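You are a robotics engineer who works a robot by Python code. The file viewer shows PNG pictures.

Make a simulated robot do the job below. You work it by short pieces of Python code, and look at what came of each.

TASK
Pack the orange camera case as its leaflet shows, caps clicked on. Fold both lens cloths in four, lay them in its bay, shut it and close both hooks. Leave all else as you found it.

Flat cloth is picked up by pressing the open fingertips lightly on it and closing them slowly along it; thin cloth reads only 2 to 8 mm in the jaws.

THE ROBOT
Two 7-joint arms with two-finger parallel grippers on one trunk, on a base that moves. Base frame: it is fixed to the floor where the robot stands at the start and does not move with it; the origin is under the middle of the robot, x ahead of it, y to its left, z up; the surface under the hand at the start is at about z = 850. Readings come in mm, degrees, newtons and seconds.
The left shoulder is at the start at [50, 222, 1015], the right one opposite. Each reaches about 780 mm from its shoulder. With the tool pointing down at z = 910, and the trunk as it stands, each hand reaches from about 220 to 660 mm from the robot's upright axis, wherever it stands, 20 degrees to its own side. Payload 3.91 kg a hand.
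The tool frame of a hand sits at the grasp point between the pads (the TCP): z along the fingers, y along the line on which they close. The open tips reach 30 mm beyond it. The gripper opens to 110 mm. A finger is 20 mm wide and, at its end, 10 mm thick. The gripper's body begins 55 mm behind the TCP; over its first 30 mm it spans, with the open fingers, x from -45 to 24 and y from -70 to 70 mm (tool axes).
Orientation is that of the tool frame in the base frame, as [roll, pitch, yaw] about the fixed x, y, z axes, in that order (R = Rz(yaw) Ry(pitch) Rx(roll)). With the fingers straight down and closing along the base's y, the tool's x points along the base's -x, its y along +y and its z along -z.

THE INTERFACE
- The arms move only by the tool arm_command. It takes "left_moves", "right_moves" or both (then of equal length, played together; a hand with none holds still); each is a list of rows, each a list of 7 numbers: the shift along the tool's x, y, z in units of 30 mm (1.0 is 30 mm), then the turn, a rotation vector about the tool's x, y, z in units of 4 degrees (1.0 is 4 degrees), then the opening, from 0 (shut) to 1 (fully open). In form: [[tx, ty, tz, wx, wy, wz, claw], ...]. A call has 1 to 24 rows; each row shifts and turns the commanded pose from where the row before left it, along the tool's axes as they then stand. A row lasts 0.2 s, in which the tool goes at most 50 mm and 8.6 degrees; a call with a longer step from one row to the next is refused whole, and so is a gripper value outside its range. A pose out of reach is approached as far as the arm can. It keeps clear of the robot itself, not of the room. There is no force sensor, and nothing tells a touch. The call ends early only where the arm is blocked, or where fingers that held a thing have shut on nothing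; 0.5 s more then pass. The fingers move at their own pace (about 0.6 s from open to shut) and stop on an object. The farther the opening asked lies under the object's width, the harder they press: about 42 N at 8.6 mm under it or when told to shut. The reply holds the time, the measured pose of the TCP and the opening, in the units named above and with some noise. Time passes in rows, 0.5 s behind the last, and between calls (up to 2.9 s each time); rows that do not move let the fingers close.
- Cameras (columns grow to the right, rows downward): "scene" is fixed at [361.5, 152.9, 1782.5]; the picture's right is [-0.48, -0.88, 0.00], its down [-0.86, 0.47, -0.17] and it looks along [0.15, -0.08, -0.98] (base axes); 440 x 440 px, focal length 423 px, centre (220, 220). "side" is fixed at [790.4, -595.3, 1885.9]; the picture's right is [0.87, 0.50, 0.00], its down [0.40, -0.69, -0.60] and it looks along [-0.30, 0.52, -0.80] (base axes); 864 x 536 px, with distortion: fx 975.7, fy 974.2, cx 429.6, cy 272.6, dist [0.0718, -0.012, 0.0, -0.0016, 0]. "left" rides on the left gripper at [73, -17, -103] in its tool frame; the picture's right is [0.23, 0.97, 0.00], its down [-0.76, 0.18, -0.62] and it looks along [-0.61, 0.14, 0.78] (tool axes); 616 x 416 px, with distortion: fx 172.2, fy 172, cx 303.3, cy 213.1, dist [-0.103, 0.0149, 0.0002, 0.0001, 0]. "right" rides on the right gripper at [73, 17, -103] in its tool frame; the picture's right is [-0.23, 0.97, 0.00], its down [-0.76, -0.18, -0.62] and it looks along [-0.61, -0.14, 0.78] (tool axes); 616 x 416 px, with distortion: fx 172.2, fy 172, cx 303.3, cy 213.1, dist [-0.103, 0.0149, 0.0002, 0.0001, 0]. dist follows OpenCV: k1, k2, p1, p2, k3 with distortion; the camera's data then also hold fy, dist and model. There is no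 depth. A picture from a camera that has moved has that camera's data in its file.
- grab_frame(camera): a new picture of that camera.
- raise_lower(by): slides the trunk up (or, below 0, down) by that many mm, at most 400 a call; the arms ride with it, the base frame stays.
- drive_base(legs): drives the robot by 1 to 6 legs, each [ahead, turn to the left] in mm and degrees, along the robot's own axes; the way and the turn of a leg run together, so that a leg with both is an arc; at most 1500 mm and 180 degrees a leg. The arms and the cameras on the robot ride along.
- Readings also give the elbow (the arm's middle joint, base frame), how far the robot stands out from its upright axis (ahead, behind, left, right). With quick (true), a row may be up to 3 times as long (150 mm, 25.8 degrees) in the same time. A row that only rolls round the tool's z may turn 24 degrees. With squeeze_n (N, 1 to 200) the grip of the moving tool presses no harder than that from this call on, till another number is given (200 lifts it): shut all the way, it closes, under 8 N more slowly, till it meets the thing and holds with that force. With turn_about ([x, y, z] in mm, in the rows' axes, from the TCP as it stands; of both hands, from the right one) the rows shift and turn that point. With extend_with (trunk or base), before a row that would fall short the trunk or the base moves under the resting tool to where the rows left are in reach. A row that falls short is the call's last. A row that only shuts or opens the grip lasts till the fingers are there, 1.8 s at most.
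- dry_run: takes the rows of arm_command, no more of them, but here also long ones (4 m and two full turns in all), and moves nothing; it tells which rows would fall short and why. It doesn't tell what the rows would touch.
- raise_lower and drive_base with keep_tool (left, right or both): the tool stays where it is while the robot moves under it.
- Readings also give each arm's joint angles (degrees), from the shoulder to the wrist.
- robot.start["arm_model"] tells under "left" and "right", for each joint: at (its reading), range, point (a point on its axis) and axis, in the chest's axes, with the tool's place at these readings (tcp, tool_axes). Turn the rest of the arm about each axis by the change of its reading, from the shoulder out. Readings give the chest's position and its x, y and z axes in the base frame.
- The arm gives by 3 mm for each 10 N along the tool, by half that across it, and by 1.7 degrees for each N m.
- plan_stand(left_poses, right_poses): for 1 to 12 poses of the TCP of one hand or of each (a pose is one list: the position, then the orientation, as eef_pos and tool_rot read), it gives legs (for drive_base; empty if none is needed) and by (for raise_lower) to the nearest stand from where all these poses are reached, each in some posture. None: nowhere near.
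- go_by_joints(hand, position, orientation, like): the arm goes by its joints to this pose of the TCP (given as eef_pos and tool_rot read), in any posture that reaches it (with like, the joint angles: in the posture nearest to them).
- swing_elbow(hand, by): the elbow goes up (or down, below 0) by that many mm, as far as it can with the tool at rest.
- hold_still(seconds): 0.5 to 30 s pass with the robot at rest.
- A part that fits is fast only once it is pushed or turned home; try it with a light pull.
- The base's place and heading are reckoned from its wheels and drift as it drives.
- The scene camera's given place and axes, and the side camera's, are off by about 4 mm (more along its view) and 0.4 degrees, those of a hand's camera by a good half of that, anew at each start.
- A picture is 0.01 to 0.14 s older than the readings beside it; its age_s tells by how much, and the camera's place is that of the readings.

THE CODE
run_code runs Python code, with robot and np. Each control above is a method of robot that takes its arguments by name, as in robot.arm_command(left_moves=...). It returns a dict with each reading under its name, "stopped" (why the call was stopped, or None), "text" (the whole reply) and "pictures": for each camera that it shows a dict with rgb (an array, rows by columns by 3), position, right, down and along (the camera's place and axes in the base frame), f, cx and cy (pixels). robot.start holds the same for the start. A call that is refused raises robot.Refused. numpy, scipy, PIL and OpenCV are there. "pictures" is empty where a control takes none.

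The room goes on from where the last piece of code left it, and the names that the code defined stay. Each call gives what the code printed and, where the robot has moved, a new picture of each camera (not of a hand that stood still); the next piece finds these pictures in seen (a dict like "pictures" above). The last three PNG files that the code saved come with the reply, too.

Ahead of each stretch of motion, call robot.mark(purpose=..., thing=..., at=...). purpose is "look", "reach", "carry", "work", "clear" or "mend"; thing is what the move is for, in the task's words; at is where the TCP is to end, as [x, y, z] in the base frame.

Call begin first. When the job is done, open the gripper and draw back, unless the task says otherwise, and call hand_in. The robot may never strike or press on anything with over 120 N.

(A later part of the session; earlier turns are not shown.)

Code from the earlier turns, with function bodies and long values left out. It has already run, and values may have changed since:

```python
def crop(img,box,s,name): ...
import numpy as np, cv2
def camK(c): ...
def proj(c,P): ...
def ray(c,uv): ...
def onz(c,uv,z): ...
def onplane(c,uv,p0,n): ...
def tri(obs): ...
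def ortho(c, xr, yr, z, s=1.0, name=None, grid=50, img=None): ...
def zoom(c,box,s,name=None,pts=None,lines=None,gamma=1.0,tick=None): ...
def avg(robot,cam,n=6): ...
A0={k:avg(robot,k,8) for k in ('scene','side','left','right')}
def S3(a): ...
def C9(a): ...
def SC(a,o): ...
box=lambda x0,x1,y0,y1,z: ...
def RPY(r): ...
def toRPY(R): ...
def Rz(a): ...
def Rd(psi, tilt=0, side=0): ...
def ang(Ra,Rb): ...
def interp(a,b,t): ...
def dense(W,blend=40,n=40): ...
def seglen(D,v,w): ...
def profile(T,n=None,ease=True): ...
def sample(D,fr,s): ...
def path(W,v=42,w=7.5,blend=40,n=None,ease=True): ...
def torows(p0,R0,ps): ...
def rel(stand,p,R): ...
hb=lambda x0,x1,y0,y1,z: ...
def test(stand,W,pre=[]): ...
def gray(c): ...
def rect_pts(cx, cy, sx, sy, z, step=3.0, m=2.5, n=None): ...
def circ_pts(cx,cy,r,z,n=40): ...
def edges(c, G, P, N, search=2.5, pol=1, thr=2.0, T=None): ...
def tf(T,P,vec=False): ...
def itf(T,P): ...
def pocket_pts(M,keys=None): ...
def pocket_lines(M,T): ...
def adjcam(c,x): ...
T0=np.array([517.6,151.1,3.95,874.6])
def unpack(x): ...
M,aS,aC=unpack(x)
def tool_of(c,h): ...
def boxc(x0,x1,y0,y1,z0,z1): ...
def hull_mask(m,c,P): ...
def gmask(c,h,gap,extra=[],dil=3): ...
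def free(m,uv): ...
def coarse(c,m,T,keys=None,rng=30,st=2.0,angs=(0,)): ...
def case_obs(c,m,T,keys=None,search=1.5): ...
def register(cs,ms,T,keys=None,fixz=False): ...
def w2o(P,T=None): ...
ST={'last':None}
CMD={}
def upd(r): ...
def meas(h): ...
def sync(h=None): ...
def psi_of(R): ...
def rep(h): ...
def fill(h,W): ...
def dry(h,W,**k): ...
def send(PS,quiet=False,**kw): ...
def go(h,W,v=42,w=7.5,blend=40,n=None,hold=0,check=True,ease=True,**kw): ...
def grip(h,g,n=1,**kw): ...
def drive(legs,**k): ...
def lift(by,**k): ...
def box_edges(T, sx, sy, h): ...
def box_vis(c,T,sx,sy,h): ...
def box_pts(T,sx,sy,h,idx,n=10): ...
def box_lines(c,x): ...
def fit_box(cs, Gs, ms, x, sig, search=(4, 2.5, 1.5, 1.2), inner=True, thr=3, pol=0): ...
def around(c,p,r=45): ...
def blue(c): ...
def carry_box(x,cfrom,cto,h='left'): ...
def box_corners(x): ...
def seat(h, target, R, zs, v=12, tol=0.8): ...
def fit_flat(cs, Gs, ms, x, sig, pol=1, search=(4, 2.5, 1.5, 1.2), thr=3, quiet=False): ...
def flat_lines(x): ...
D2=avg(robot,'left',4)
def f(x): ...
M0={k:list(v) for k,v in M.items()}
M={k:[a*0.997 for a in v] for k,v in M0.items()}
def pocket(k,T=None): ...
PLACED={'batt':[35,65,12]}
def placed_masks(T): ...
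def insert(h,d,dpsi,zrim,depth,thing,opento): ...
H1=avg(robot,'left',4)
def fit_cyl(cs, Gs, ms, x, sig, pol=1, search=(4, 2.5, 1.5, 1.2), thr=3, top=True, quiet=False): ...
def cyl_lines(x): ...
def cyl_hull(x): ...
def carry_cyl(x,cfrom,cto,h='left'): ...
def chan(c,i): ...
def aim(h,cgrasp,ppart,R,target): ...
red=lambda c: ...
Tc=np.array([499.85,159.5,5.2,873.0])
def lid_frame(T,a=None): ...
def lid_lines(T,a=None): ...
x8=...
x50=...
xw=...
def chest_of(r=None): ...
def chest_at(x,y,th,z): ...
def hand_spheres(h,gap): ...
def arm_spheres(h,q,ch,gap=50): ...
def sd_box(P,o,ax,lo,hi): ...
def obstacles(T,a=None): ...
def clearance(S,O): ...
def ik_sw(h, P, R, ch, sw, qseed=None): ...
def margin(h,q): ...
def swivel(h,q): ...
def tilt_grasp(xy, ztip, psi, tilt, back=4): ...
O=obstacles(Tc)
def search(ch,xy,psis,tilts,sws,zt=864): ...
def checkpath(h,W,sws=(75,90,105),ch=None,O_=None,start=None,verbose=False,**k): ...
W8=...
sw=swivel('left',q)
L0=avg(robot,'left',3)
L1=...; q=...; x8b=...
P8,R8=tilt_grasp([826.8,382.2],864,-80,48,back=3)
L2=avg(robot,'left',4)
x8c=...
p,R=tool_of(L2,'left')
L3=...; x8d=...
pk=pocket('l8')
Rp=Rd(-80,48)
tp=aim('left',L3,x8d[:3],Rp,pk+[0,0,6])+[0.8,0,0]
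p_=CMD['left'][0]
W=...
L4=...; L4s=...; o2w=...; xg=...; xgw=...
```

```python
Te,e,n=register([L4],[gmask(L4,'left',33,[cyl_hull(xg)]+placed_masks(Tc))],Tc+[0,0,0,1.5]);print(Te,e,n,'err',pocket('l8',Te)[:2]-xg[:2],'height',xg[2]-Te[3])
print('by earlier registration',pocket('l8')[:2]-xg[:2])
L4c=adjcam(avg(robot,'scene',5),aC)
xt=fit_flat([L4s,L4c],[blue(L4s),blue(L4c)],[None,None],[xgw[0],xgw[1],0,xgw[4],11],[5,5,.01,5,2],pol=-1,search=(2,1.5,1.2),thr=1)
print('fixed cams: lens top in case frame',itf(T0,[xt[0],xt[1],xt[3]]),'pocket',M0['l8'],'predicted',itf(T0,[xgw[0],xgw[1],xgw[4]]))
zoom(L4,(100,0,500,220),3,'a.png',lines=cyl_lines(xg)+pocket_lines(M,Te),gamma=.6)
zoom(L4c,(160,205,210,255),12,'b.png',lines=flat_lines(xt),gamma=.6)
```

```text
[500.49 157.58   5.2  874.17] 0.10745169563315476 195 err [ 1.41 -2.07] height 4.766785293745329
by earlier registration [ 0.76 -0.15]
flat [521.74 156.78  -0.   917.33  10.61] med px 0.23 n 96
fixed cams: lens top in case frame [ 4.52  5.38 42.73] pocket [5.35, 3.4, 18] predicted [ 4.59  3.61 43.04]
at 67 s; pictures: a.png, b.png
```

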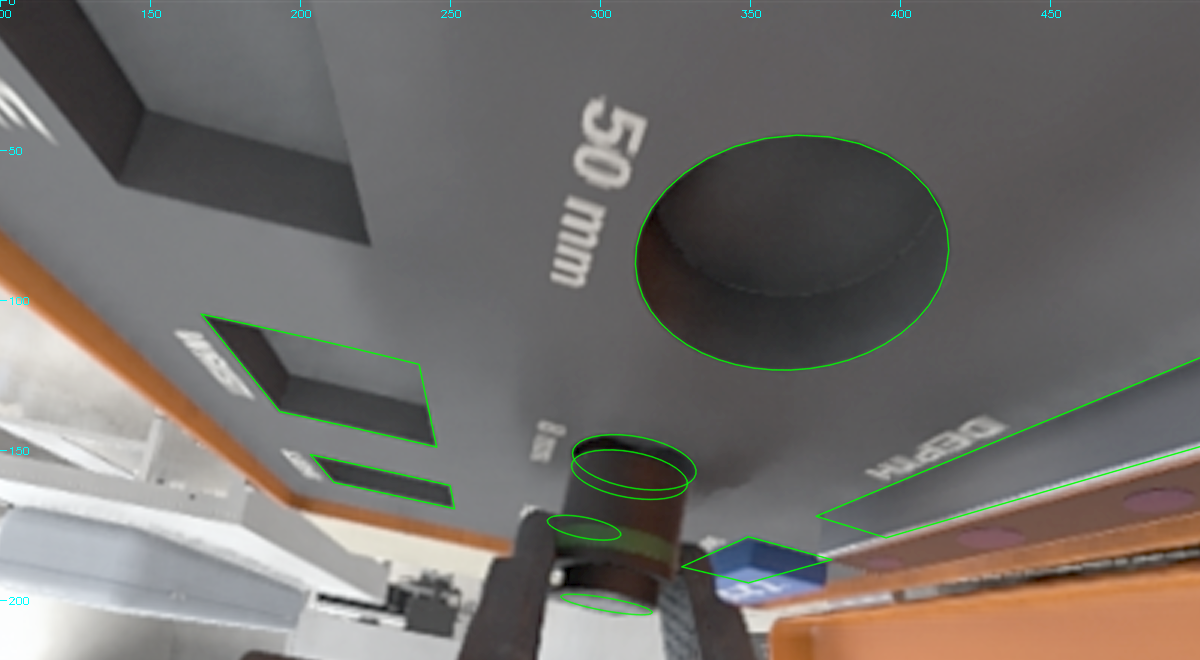

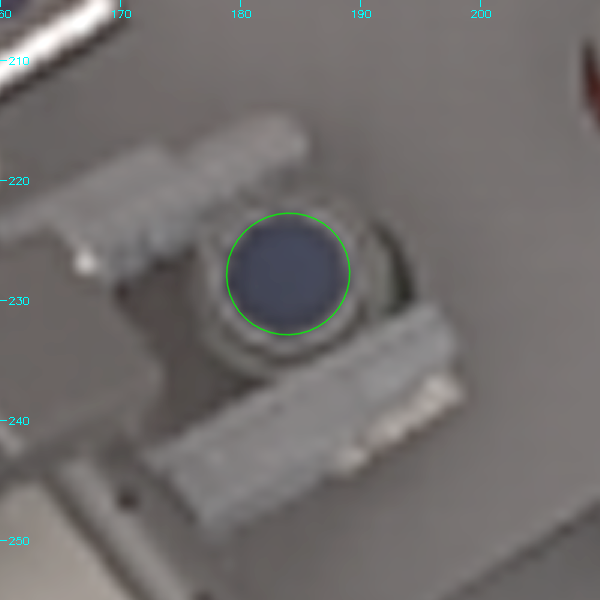

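```python
ok=insert('left',[1.15,-1.85],0,tool_of(L4,'left')[0][2]-5.2,12.6,'8 mm lens',50)
zoom(avg(robot,'side',3),(495,215,575,295),8,'c.png',gamma=.5)
# plan for the 50 mm lens
O=obstacles(Tc)
for tl in (12,16,20,25):
    P5,R5=tilt_grasp(x50[:2],866,28,tl,back=-4)
    q=ik_sw('left',P5,R5,chest_of(),90);q2=ik_sw('left',P5+[-15,-8,60],R5,chest_of(),90)
    print(tl,P5,None if q is None else q.round(),None if q2 is None else q2.round())
```

```text
left t 68.1 pos [503.1 175.  910.9] d [-0.73 -0.41  0.36] dang 0.26 psi -79.8 gap 32.4 q [ 78  61 -90 119  46 -46  48] elbow [ 569.  586. 1072.] chest z 1105.3 
left t 68.8 pos [503.1 175.3 904.4] d [-0.73 -0.11  0.46] dang 0.26 psi -79.8 gap 32.4 q [ 77  60 -90 119  45 -46  48] elbow [ 568.  586. 1069.] chest z 1105.3 
left t 69.3 pos [503.1 175.2 904.3] d [-0.73 -0.21  0.36] dang 0.17 psi -79.9 gap 50.5 q [ 77  60 -90 119  45 -46  48] elbow [ 568.  586. 1069.] chest z 1105.3 
12 [815.91 861.79 897.42] [ 113.   95. -114.   26.   87.  -76.   13.] [ 73. 102. -72.  40.  87. -82.  20.]
16 [813.97 860.75 897.59] [ 102.  102. -102.   39.   84.  -73.   20.] [ 78. 107. -77.  50.  85. -79.  25.]
20 [812.02 859.72 897.61] [ 100.  106. -101.   49.   80.  -69.   26.] [ 82. 110. -81.  57.  82. -75.  29.]
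25 [809.59 858.42 897.42] [ 100.  111. -101.   58.   75.  -65.   32.] [ 84. 114. -83.  65.  78. -71.  34.]
at 69 s; pictures: scene, left, side, c.png
```

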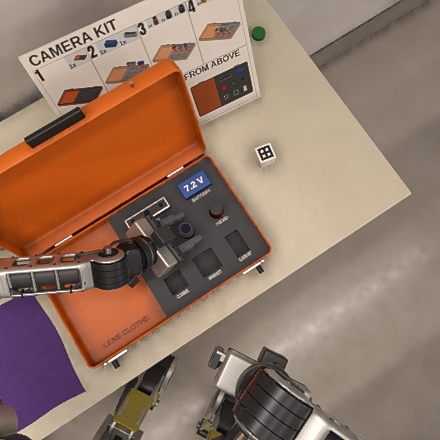

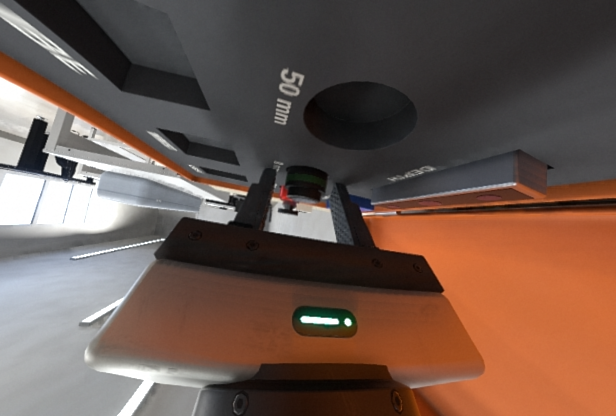

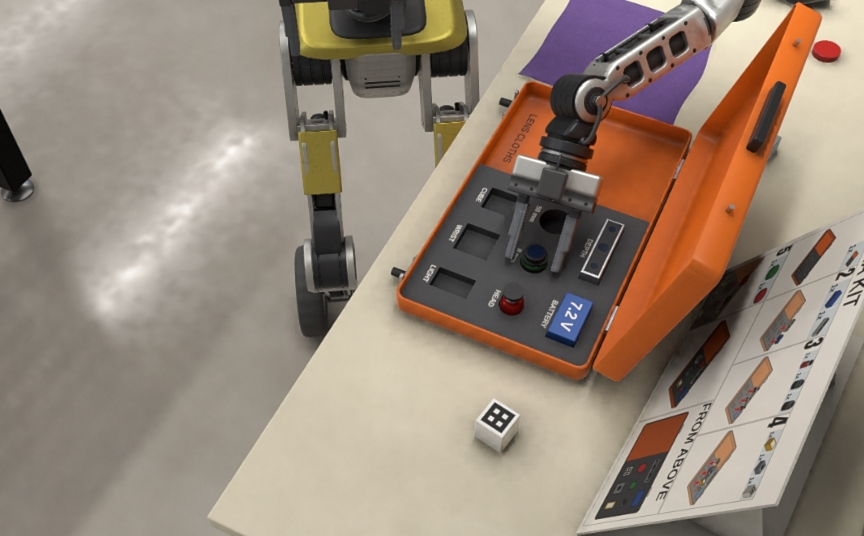

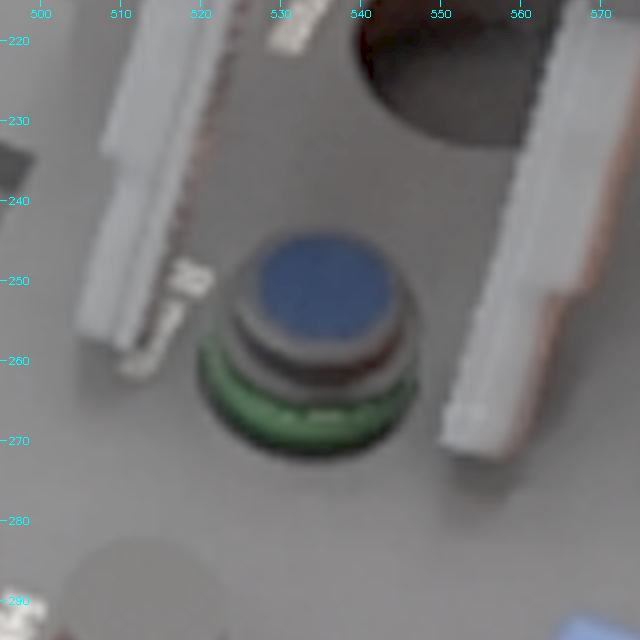

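```python
PLACED['l8']=[33,33,25]
P5,R5=tilt_grasp(x50[:2],866.5,28,18,back=-6)
robot.mark(purpose='reach',thing='50 mm lens',at=[float(v) for v in P5])
p_=CMD['left'][0]
W=[(p_+[-2,15,60],None),([530,380,980],Rd(-60,35)),([590,600,985],Rd(-15,22)),(P5+[-20,-11,62],R5,66)]
checkpath('left',W,blend=60,sws=(90,105))
go('left',W,blend=60,v=46)
N1=avg(robot,'left',4)
x5a=fit_cyl([N1],[gray(N1)],[gmask(N1,'left',66,dil=1)],np.r_[x50[:2],849.7,20.5,892,17,25],[5,5,.3,.3,3,2,1],search=(4,2.5,1.5))
zoom(N1,around(N1,[816,862,870],60),6,'a.png',lines=cyl_lines(x5a),gamma=.7)
P5,R5=tilt_grasp(x5a[:2],866.5,28,18,back=-6)
go('left',[(P5+[0,0,30],R5,62),(P5,R5,62)],v=28,blend=20)
N2=avg(robot,'left',4)
x5b=fit_cyl([N1,N2],[gray(N1),gray(N2)],[gmask(N1,'left',66,dil=1),gmask(N2,'left',62,dil=1)],x5a,[5,5,2,.5,3,2,1],search=(2.5,1.5,1.2))
if np.abs(x5b[:2]-x5a[:2]).max()<2.5:
    grip('left',30)
    N3=avg(robot,'left',4)
    x5c=fit_cyl([N3],[gray(N3)],[gmask(N3,'left',41,dil=0)],x5b,[2,2,.01,.01,.01,.01,1],search=(2.5,1.5))
    zoom(N3,around(N3,[816,862,870],60),6,'b.png',lines=cyl_lines(x5c),gamma=.7)
```

```text
sw 90 ((25.9, 'lid left', 72), 17, array([559., 487., 982.])) lowest 66 joint margin -106 miss 0
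sw 105 ((25.4, 'lid left', 72), 17, array([559., 487., 982.])) lowest 66 joint margin -13 miss 0
left t 73.9 pos [791.  848.4 960.4] d [-0.23  0.1   0.28] dang 0.26 psi 27.9 gap 66.4 q [ 86 110 -80  57  80 -80  29] elbow [ 452.  803. 1115.] chest z 1104.8 
cyl [816.42 861.8  849.66  20.23 892.96  17.65  25.  ] med px 0.05 n 60
left t 75.1 pos [810.3 859.3 897.8] d [-1.04  0.21 -0.32] dang 0.32 psi 27.9 gap 62.4 q [ 88 105 -96  46  89 -68  24] elbow [ 475.  785. 1105.] chest z 1104.8 
cyl [816.51 861.92 849.31  20.12 893.18  17.36  25.  ] med px 0.08 n 120
left t 75.7 pos [810.5 859.  898.2] d [-0.84 -0.09  0.08] dang 0.31 psi 27.9 gap 40.5 q [ 88 105 -96  46  88 -68  24] elbow [ 475.  785. 1105.] chest z 1104.8 
cyl [816.09 862.77 849.31  20.12 893.18  17.36  25.  ] med px 0.10 n 51
at 76 s; pictures: scene, left, side, a.png, b.png
```

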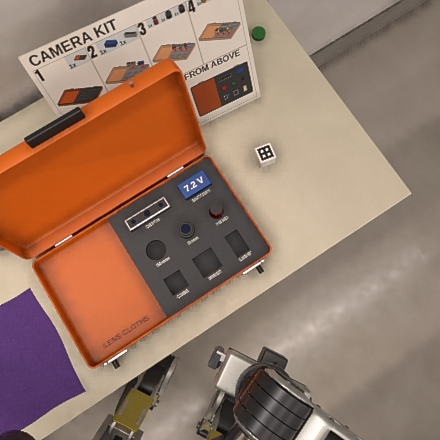

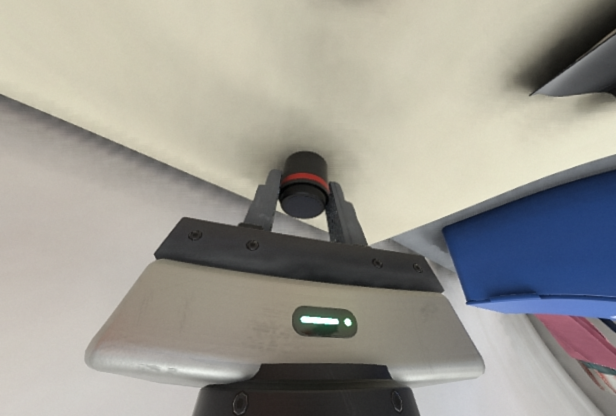

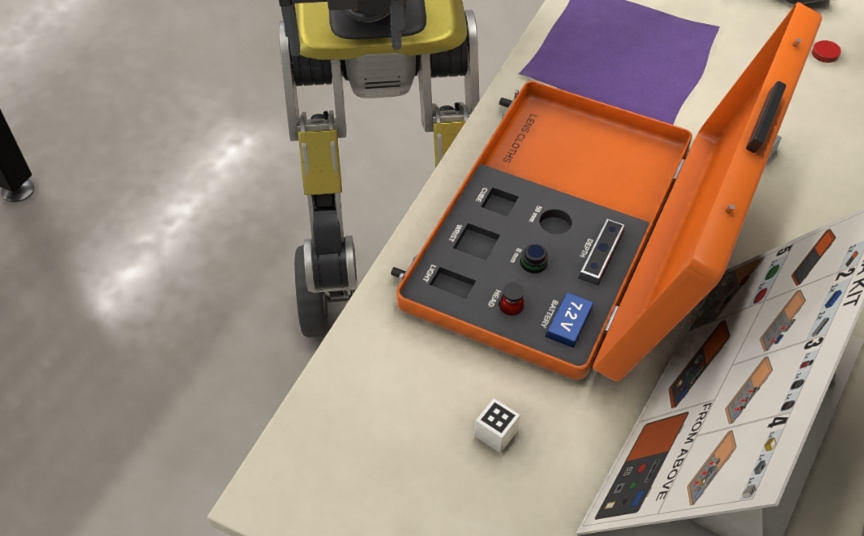

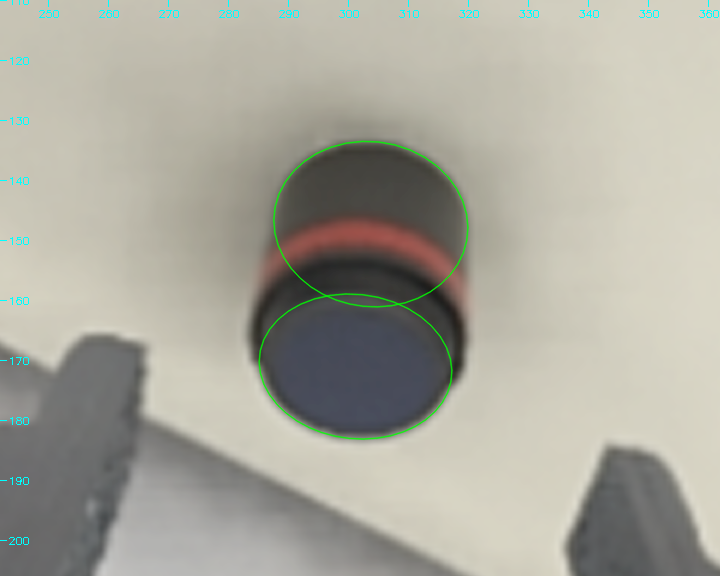

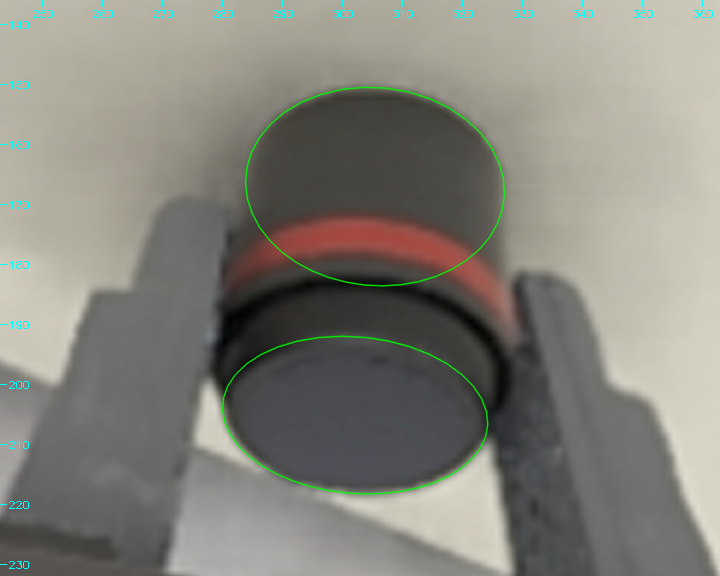

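```python
pk=pocket('l50');Rp=Rd(-75,18)
tp=aim('left',N3,x5c[:3],Rp,pk+[0,0,6])+[1.2,-0.6,0];print(tp)
robot.mark(purpose='carry',thing='50 mm lens',at=[float(tp[0]),float(tp[1]),907.])
p_=CMD['left'][0]
W=[(p_+[-4,-2,60],None),([600,640,975],Rd(-8,18)),([530,420,975],Rd(-50,18)),([tp[0],tp[1]+3,958],Rp),(tp,None)]
checkpath('left',W,blend=50,sws=(90,105))
go('left',W,blend=50,v=42)
N4=avg(robot,'left',5);N4s=adjcam(avg(robot,'side',5),aS);N4c=adjcam(avg(robot,'scene',5),aC)
xg=carry_cyl(x5c,N3,N4)
Te,e,n=register([N4],[gmask(N4,'left',41,[cyl_hull(xg)]+placed_masks(Tc))],Tc);d=pocket('l50',Te)[:2]-xg[:2];print(Te,e,n,'err',d,'height',xg[2]-Te[3])
xgw=xg.copy();xgw[:3]=o2w(xg[:3],Te);xgw[4]=xgw[2]+xg[4]-xg[2]
zoom(N4,(150,20,470,240),3,'a.png',lines=cyl_lines(xg)+pocket_lines(M,Te),gamma=.6)
zoom(N4s,(515,170,595,250),8,'b.png',lines=cyl_lines(xgw)+pocket_lines(M0,T0),gamma=.5)
```

```text
[497.15 246.73 927.91]
sw 90 ((37.6, 'lid left', 72), 25, array([552., 490., 975.])) lowest 114 joint margin -23 miss 0
sw 105 ((37.6, 'lid left', 72), 25, array([552., 490., 975.])) lowest 114 joint margin -100 miss 0
left t 80.4 pos [495.7 246.3 927.8] d [-1.45 -0.43 -0.11] dang 0.25 psi -74.8 gap 40.5 q [ 83  59 -82 118  77 -80  38] elbow [ 570.  577. 1089.] chest z 1105.4 
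[499.66 158.89   5.15 873.22] 0.06554012823992965 136 err [0.55 0.6 ] height 5.804134831447072
at 80 s; pictures: scene, left, side, a.png, b.png
```

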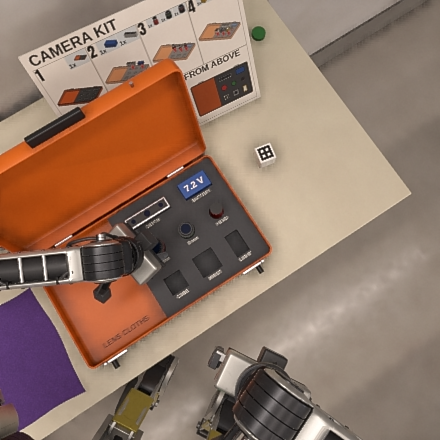

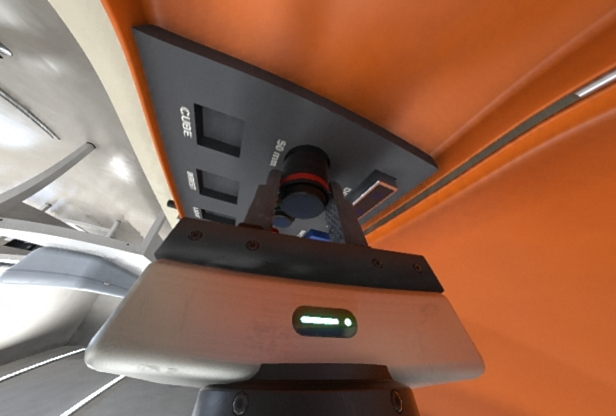

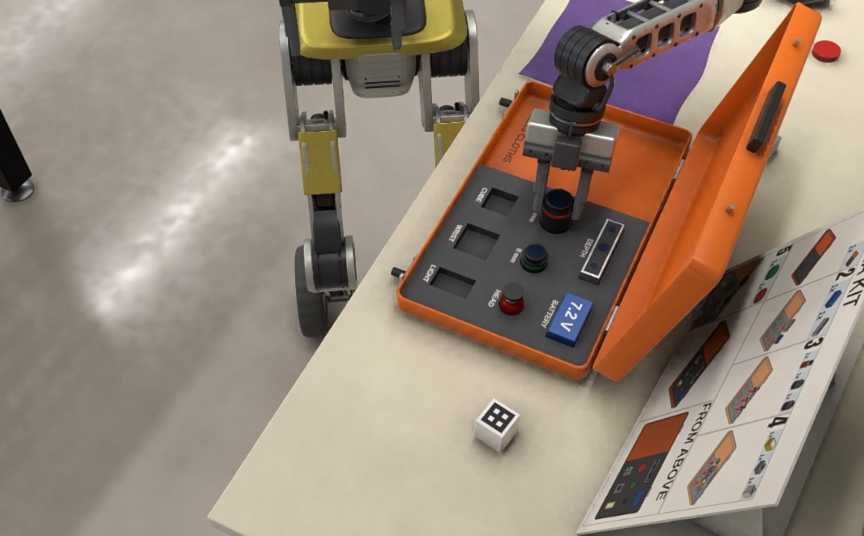

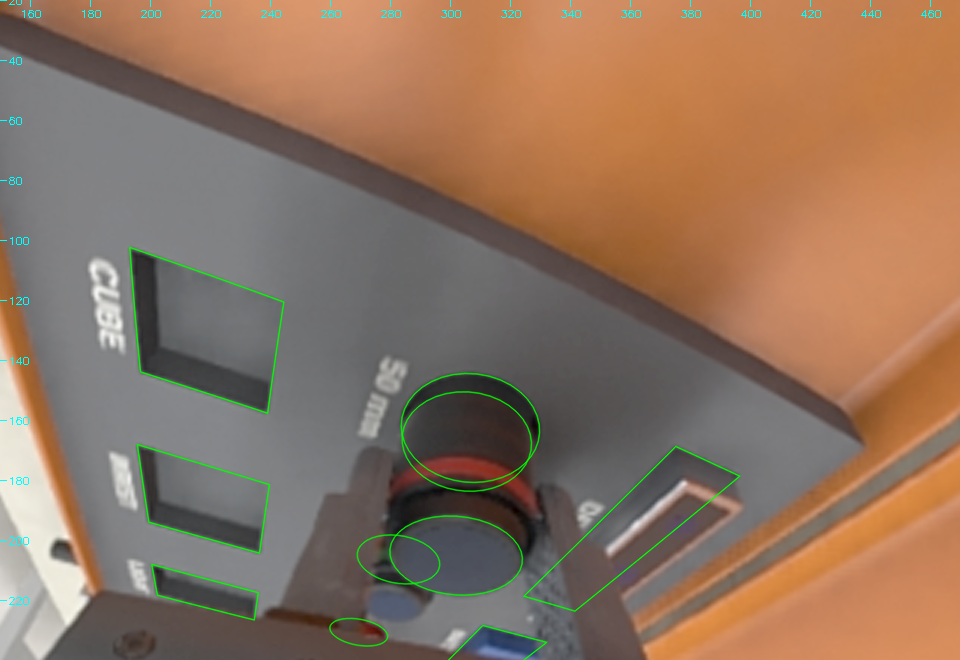

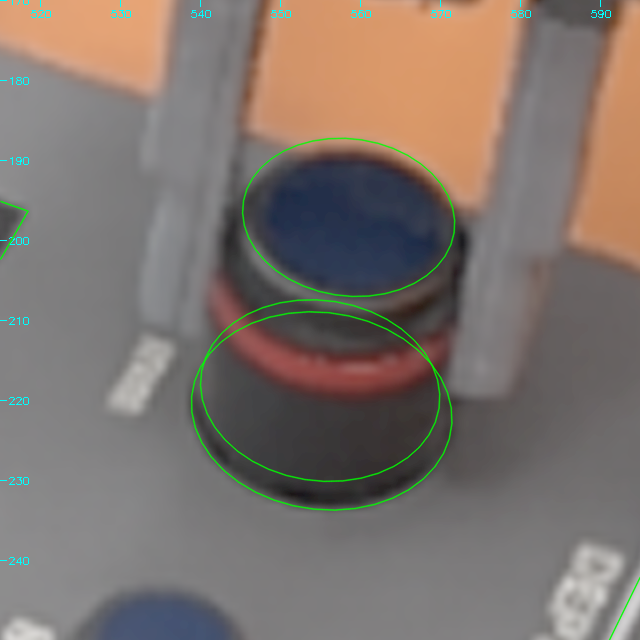

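```python
ok=insert('left',[0.4,1.1],0,tool_of(N4,'left')[0][2]-5.6,14.4,'50 mm lens',58)
zoom(avg(robot,'side',3),(515,170,595,250),7,'c.png',gamma=.5)
yel=lambda c:chan(c,0)-chan(c,2)
print('light corners',onz(H1,(443,21),849.7),onz(H1,(451,51),849.7),onz(H1,(469,46),876),onz(H1,(463,10),876))
TS=np.array([516.3,146.,3.8,870.5])
for u in [(495,227),(509,218),(518,225),(502,235)]: print(tf(Tc,itf(TS+[0,0,0,2.5],onz(A0['left'],u,850 if u[1]<228 and u[0]<510 else 876))))
zoom(H1,(420,0,540,70),8,'a.png')
zoom(A0['left'],(485,205,530,245),14,'b.png')
```

```text
left t 81.5 pos [496.9 247.9 916.4] d [-0.65  0.07  0.08] dang 0.25 psi -74.8 gap 40.5 q [ 82  60 -82 119  76 -78  38] elbow [ 570.  579. 1085.] chest z 1105.4 
left t 82.4 pos [496.8 247.8 908. ] d [-0.75 -0.03  0.08] dang 0.25 psi -74.8 gap 40.5 q [ 81  60 -83 118  75 -78  38] elbow [ 570.  579. 1082.] chest z 1105.4 
left t 83.0 pos [496.9 247.7 908.1] d [-0.65 -0.13  0.18] dang 0.29 psi -75.3 gap 58.3 q [ 81  60 -83 118  75 -77  38] elbow [ 570.  579. 1082.] chest z 1105.4 
light corners [388.5 836.5 849.7] [399.59 861.79 849.7 ] [401.02 859.1  876.  ] [390.34 834.49 876.  ]
[386.76 835.62 850.  ]
[343.64 849.7  850.  ]
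[346.89 862.81 876.  ]
[394.65 849.44 876.  ]
at 83 s; pictures: scene, left, side, c.png, a.png, b.png
```

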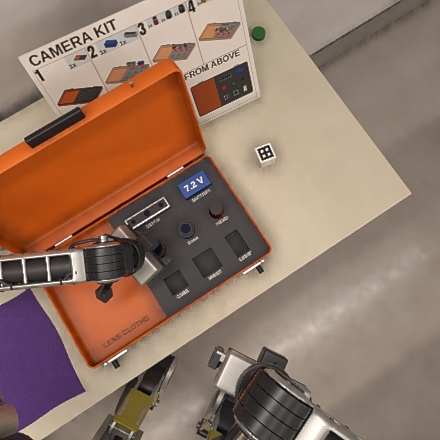

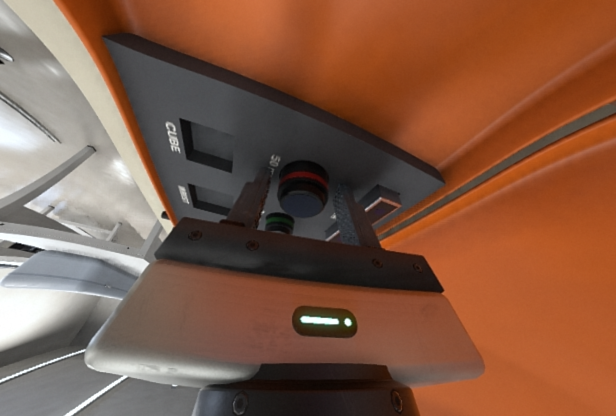

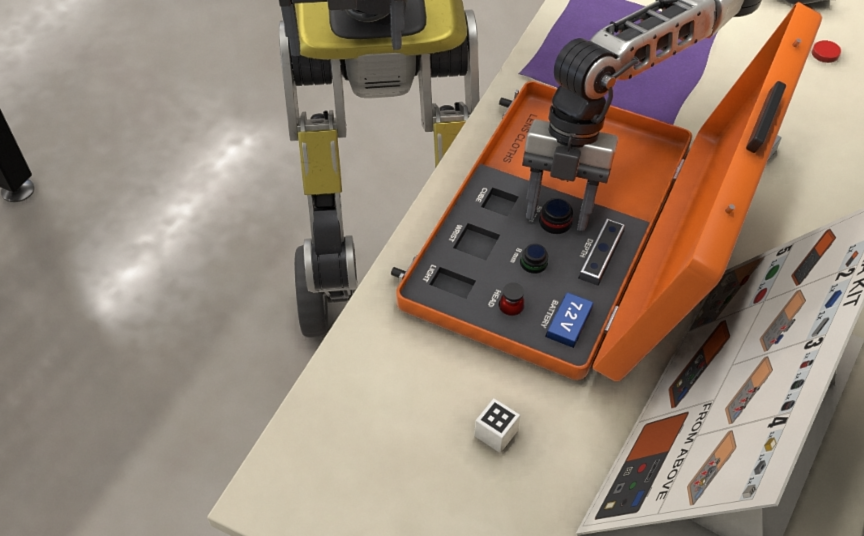

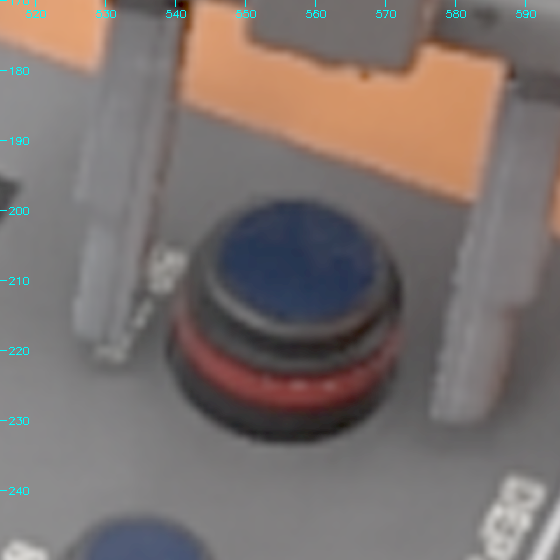

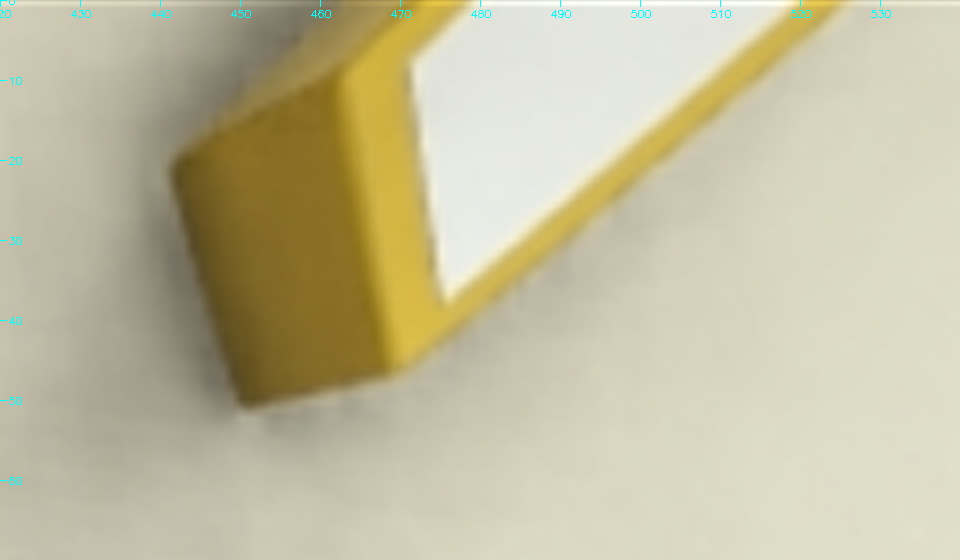

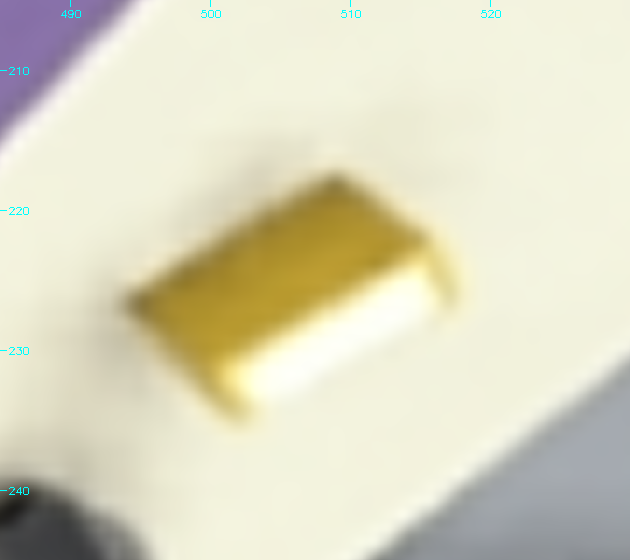

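```python
PLACED['l50']=[41,41,30]
for ps,tls in ((-98.45,(10,15,20,25,30,35)),(-8.45,(0,))):
  for tl in tls:
    P,R=tilt_grasp(xw[:2],862.5,ps,tl if tl else 0.01,back=-3)
    for sw in (80,100):
        q=ik_sw('left',P,R,chest_of(),sw,[80,110,-80,90,100,-80,-50])
        if q is not None: print(ps,tl,sw,clearance(arm_spheres('left',q,chest_of(),66),O),q.round())
```

```text
-98.45 10 80 (2.1, 'lid left', 37) [ 64. 102. -74.  99. 101. -73. -49.]
-98.45 10 100 (2.1, 'lid plate', 37) [ 131.  105. -126.   99.   88.  -89.  -48.]
-98.45 15 80 (10.1, 'lid left', 36) [ 70. 104. -80.  98. 106. -71. -54.]
-98.45 15 100 (10.4, 'lid plate', 36) [ 127.  107. -122.   98.   92.  -86.  -51.]
-98.45 20 80 (18.5, 'lid plate', 36) [ 74. 105. -84.  97. 110. -68. -59.]
-98.45 20 100 (18.7, 'lid left', 36) [ 124.  109. -119.   97.   96.  -83.  -55.]
-98.45 25 80 (27.4, 'lid plate', 36) [ 78. 107. -89.  95. 115. -66. -64.]
-98.45 25 100 (27.4, 'lid plate', 36) [ 123.  111. -118.   95.  101.  -81.  -59.]
-98.45 30 80 (33.0, 'lid plate', 56) [ 81. 108. -93.  94. 120. -65. -69.]
-98.45 30 100 (32.9, 'lid left', 56) [ 122.  112. -118.   94.  105.  -79.  -63.]
-98.45 35 80 (33.9, 'lid plate', 56) [ 85. 109. -97.  92. 126. -64. -74.]
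-98.45 35 100 (33.9, 'lid plate', 56) [ 122.  114. -118.   92.  110.  -77.  -67.]
-8.45 0 80 (-17.8, 'lid left', 15) [ 48.  98. -57.  98.  94. -80.  46.]
-8.45 0 100 (-18.1, 'lid left', 15) [ 146.  102. -141.   98.   81.  -96.   46.]
at 83 s; pictures: none, as the robot has not moved
```

```python
Pw,Rw=tilt_grasp(xw[:2],862.5,-98.45,25,back=-2)
robot.mark(purpose='reach',thing='wrist camera',at=[float(v) for v in Pw])
p_=CMD['left'][0]
W=[(p_+[0,5,62],None),([535,450,975],Rd(-70,20)),([600,605,965],Rd(-88,25),68),(Pw+[4,30,50],Rw,68)]
checkpath('left',W+[(Pw,Rw)],blend=50,sws=(90,105))
go('left',W,blend=50,v=44)
V1=avg(robot,'left',4)
xw1=fit_box([V1],[gray(V1)],[gmask(V1,'left',68,dil=1)],np.r_[xw[:3],873.5,45,45,24],[5,5,5,2,.3,.3,1],inner=False,pol=0,search=(4,2.5,1.5))
zoom(V1,around(V1,[xw[0],xw[1],865],60),7,'a.png',lines=box_lines(V1,xw1),gamma=.7)
```

```text
sw 90 ((16.6, 'lid left', 72), 22, array([559., 508., 971.])) lowest 86 joint margin -83 miss 0
sw 105 ((16.7, 'lid left', 72), 22, array([559., 508., 971.])) lowest 86 joint margin -8 miss 0
left t 86.0 pos [683.4 568.2 943.3] d [-0.03  0.38 -0.62] dang 0.16 psi -98.5 gap 66.4 q [ 95 110 -91  93 111 -82 -63] elbow [ 453.  803. 1099.] chest z 1105.7 
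box [677.93 531.69  -8.67 873.73  45.1   44.87  24.87] med px 0.08 n 59
at 86 s; pictures: scene, left, side, a.png
```

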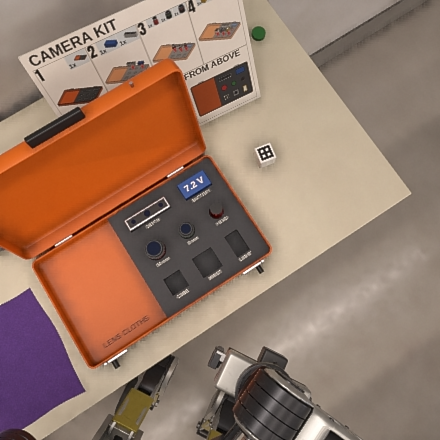

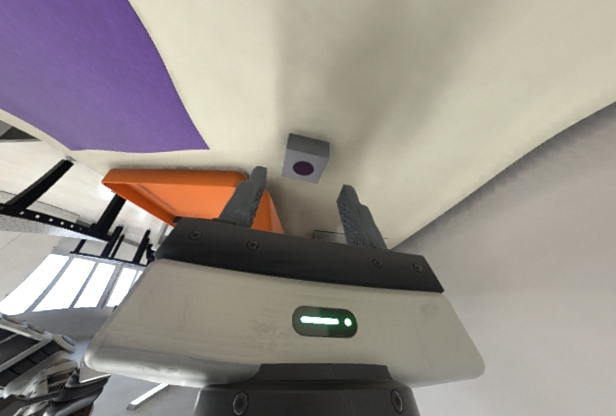

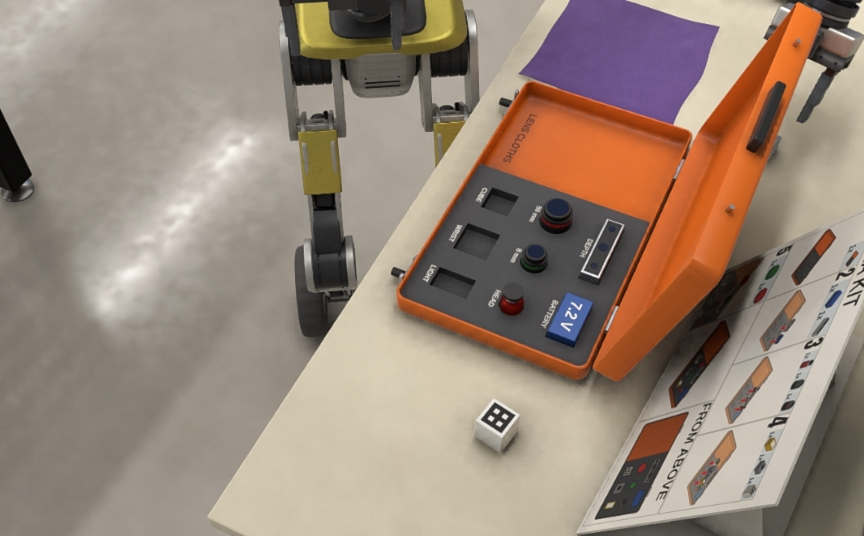

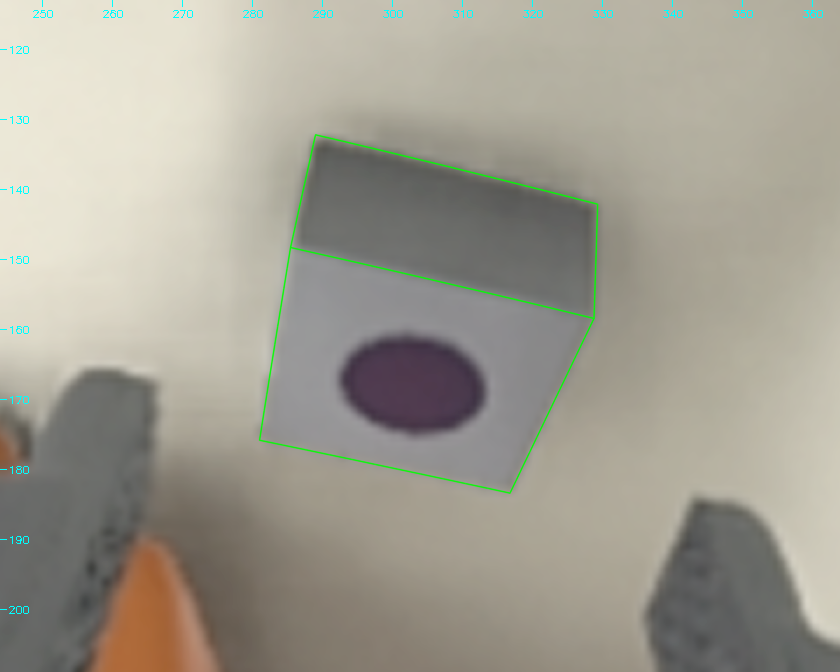

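```python
Pw,Rw=tilt_grasp(xw1[:2],862.5,xw1[2]-90,25,back=-2)
go('left',[(Pw+[1,6,24],Rw,64),(Pw,Rw,64)],v=26,blend=15)
V2=avg(robot,'left',4)
xw2=fit_box([V1,V2],[gray(V1),gray(V2)],[gmask(V1,'left',68,dil=1),gmask(V2,'left',64,dil=1)],xw1,[5,5,5,2,.5,.5,2],inner=True,pol=0,search=(2.5,1.5,1.2))
assert np.abs(xw2[:3]-xw1[:3]).max()<2.5
grip('left',34)
V3=avg(robot,'left',4)
xw3=fit_box([V3],[gray(V3)],[gmask(V3,'left',45,dil=0)],xw2,[2,2,2,.01,.01,.01,.01],inner=True,pol=0,search=(1.5,1.2))
zoom(V3,around(V3,[xw[0],xw[1],865],60),6,'c.png',lines=box_lines(V3,xw3),gamma=.7)
pk=pocket('wrist');Rp=Rz(Tc[2]-xw3[2])@tool_of(V3,'left')[1];Rp=Rd(psi_of(Rp),25)
tp=aim('left',V3,[xw3[0],xw3[1],xw3[3]-xw3[6]],Rp,pk+[0,0,6])+[1.2,-0.6,0];print(tp)
robot.mark(purpose='carry',thing='wrist camera',at=[float(tp[0]),float(tp[1]),905.])
p_=CMD['left'][0]
W=[(p_+[2,14,40],None),([675,610,965],Rd(-95,25)),([555,610,970],Rd(-85,25)),([490,400,972],Rd(-85,25)),([tp[0],tp[1]+5,955],Rp),(tp,None)]
checkpath('left',W,blend=45,sws=(90,105))
go('left',W,blend=45,v=42)
V4=avg(robot,'left',5);V4s=adjcam(avg(robot,'side',5),aS);V4c=adjcam(avg(robot,'scene',5),aC)
xg=carry_box(xw3,V3,V4)
xe=fit_box([V4],[gray(V4)],[gmask(V4,'left',45,dil=0)],xg,[2,2,2,.01,.01,.01,.01],inner=True,pol=0,search=(1.5,1.2));print(xg)
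Te,e,n=register([V4],[gmask(V4,'left',45,[box_corners(xg)]+placed_masks(Tc))],Tc);d=pocket('wrist',Te)[:2]-xg[:2];print(Te,e,n,'err',d,Te[2]-xg[2],'height',xg[3]-xg[6]-Te[3])
def box_o2w(x,T): 
    q=o2w([x[0],x[1],x[3]],T);return np.array([q[0],q[1],x[2]-T[2]+T0[2],q[2],*x[4:]])
zoom(V4,(200,20,470,240),4,'a.png',lines=box_lines(V4,xg)+pocket_lines(M,Te),gamma=.6)
zoom(V4s,(435,195,515,275),9,'b.png',lines=box_lines(V4s,box_o2w(xg,Te))+pocket_lines(M0,T0),gamma=.6)
```

```text
left t 87.2 pos [677.9 537.2 893.8] d [-0.88 -0.04 -0.12] dang 0.30 psi -99.0 gap 63.5 q [ 92 107 -98  96 111 -70 -62] elbow [ 465.  793. 1101.] chest z 1105.7 
box [678.15 531.76  -8.54 873.59  45.08  45.05  24.7 ] med px 0.16 n 136
left t 88.2 pos [677.9 537.4 893.8] d [-0.88  0.16 -0.12] dang 0.32 psi -99.0 gap 44.8 q [ 92 107 -98  96 111 -70 -62] elbow [ 465.  794. 1101.] chest z 1105.7 
box [677.25 532.12  -9.72 873.59  45.08  45.05  24.7 ] med px 0.21 n 51
[423.42 160.3  924.17]
sw 90 ((29.2, 'lid plate', 36), 0, array([680., 543., 910.])) lowest 102 joint margin -25 miss 0
sw 105 ((27.5, 'lid left', 6), 36, array([430., 190., 957.])) lowest 103 joint margin -92 miss 0
left t 92.2 pos [422.7 160.  924. ] d [-0.72 -0.3  -0.17] dang 0.14 psi -84.0 gap 44.8 q [ 85  42 -86 114  70 -73  42] elbow [ 561.  489. 1087.] chest z 1104.7 
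box [423.02 154.99   6.11 903.59  45.08  45.05  24.7 ] med px 0.28 n 51
[423.29 154.88   5.14 903.59  45.08  45.05  24.7 ]
[499.73 157.75   5.01 873.2 ] 0.11645333336257886 87 err [-0.04 -0.44] -0.12570273374478624 height 5.69098719357703
at 92 s; pictures: scene, left, side, c.png, a.png, b.png
```

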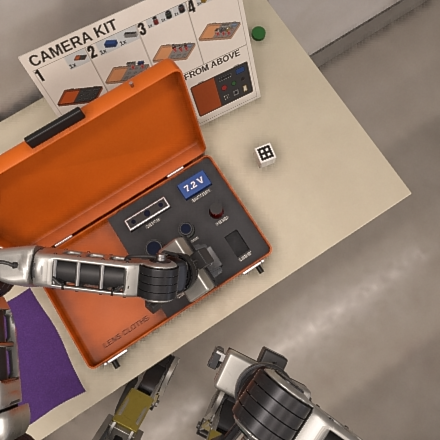

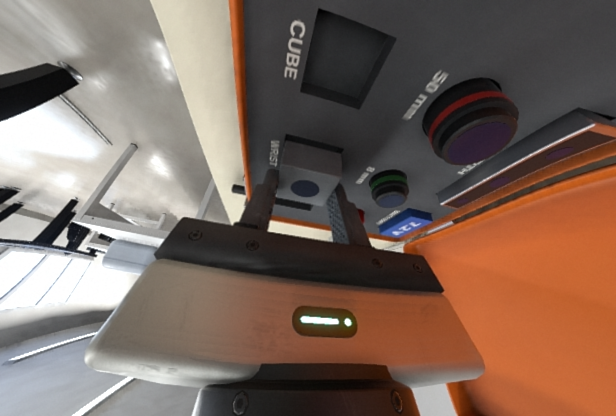

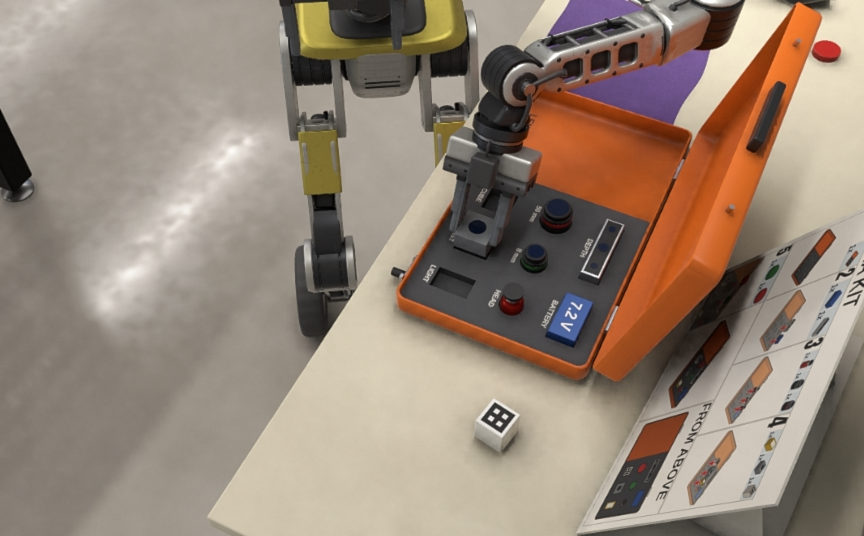

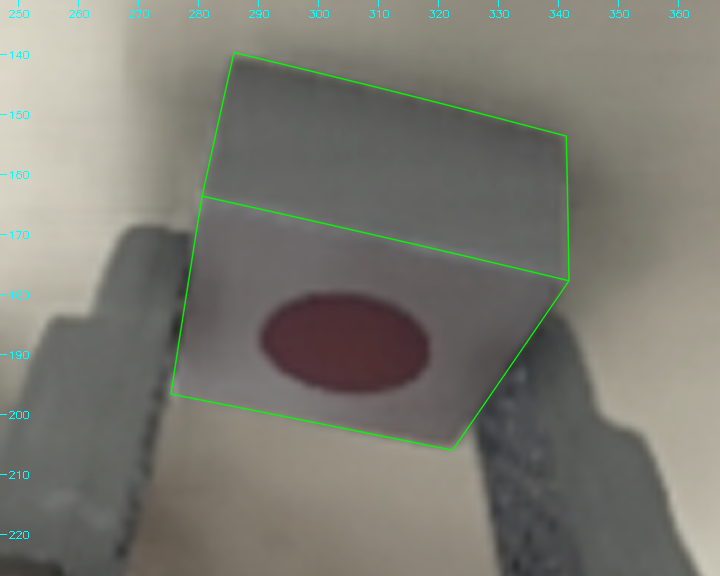

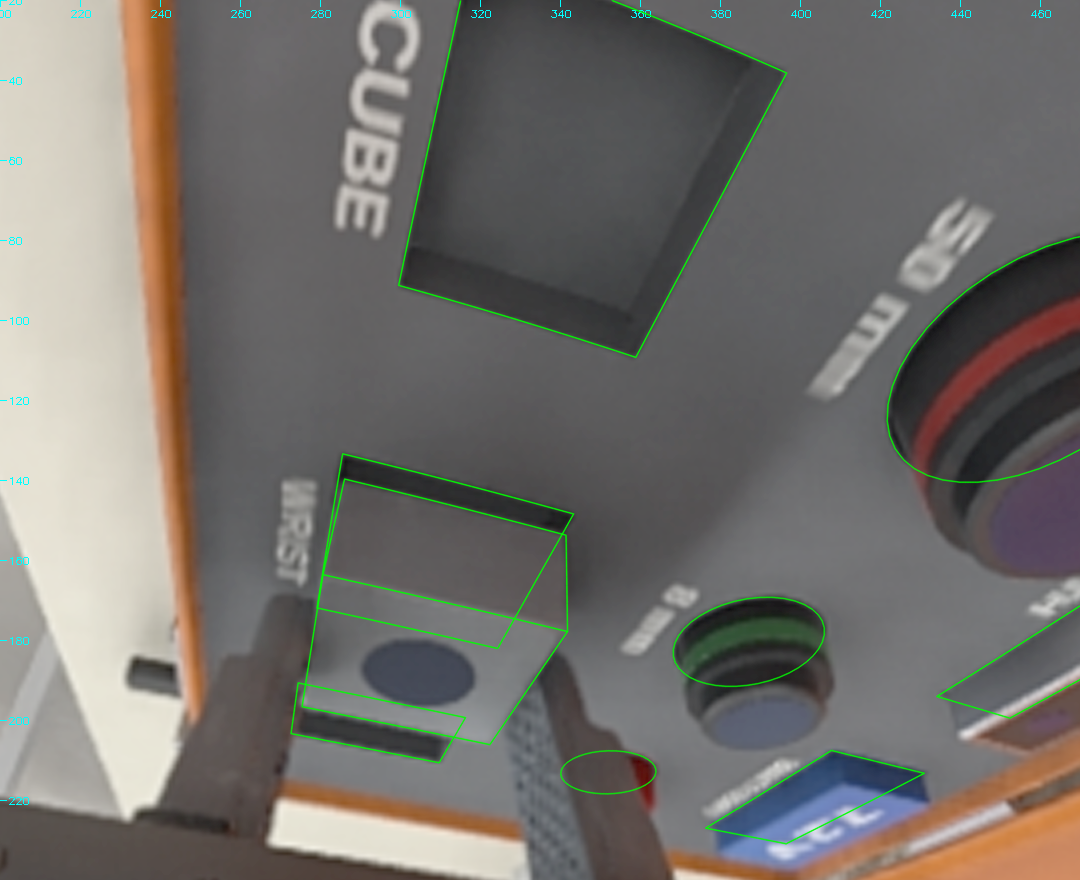

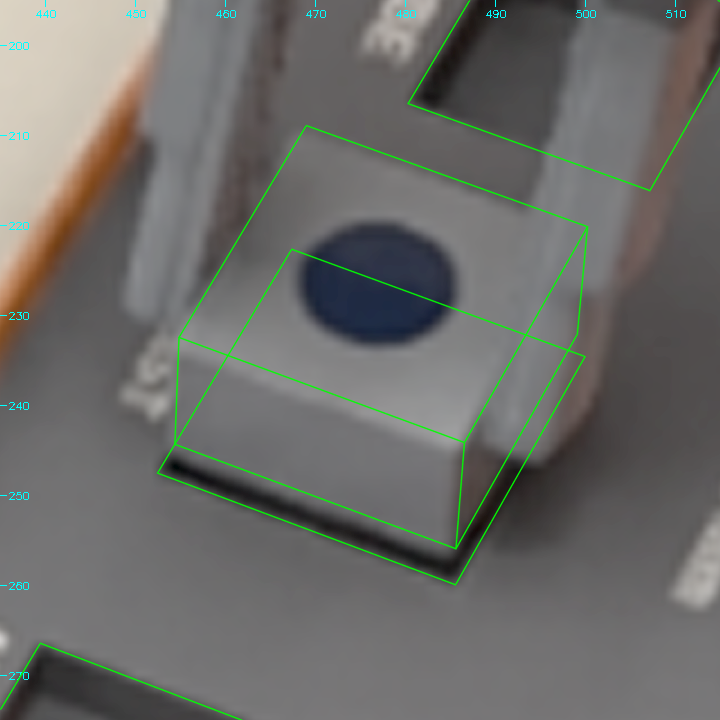

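```python
ok=insert('left',[0.15,0.1],-0.75,tool_of(V4,'left')[0][2]-5.5,10.8,'wrist camera',60)
zoom(avg(robot,'side',3),(435,195,515,275),7,'c.png',gamma=.6)
PLACED['wrist']=[45,45,14]
# light: which base turn brings it in reach?
b=ST['last']['robot x, y, heading'];print(b)
def testrel(turn,W,pre=[]):
    # poses as seen after a turn of the base by `turn`; start from the present arm posture
    o=np.array([b[0],b[1],0]);f=lambda p,R:(o+Rz(-turn)@(np.array(p,float)-o),Rz(-turn)@R)
    Wn=pre+[f(p,R) for p,R in W]
    return dry('left',Wn,blend=40)
for turn in (20,30,40):
    print(turn)
    testrel(turn,[([470,720,965],Rd(-10)),([372,859,960],Rd(-23.5)),([372,859,894],Rd(-23.5))],pre=[(CMD['left'][0]+[0,0,70],None),([520,400,975],Rd(-55))])
```

```text
left t 93.3 pos [423.  160.8 912.4] d [-0.57  0.4  -0.15] dang 0.26 psi -84.5 gap 44.8 q [ 84  42 -87 113  69 -72  42] elbow [ 561.  490. 1081.] chest z 1104.7 
left t 93.9 pos [423.2 160.7 907.8] d [-0.37  0.3   0.05] dang 0.26 psi -84.5 gap 44.8 q [ 83  42 -87 113  68 -71  42] elbow [ 561.  491. 1079.] chest z 1104.7 
left t 94.5 pos [423.2 160.6 907.9] d [-0.37  0.2   0.15] dang 0.38 psi -85.1 gap 59.9 q [ 83  42 -87 113  69 -71  41] elbow [ 561.  491. 1079.] chest z 1104.7 
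[64.1, 468.7, -53.1]
20
dry: left hand would fall short: row 22, 23, 24 (row 22: joint 2, 6 at its end (1 is at the shoulder); short by 25.0 mm and 2.0 degrees; another posture of the arm reaches the last pose; with extend_with the robot looks for a place from which the rows are in reach)
30
dry: every row is in reach
40
dry: every row is in reach
at 95 s; pictures: scene, left, side, c.png
```

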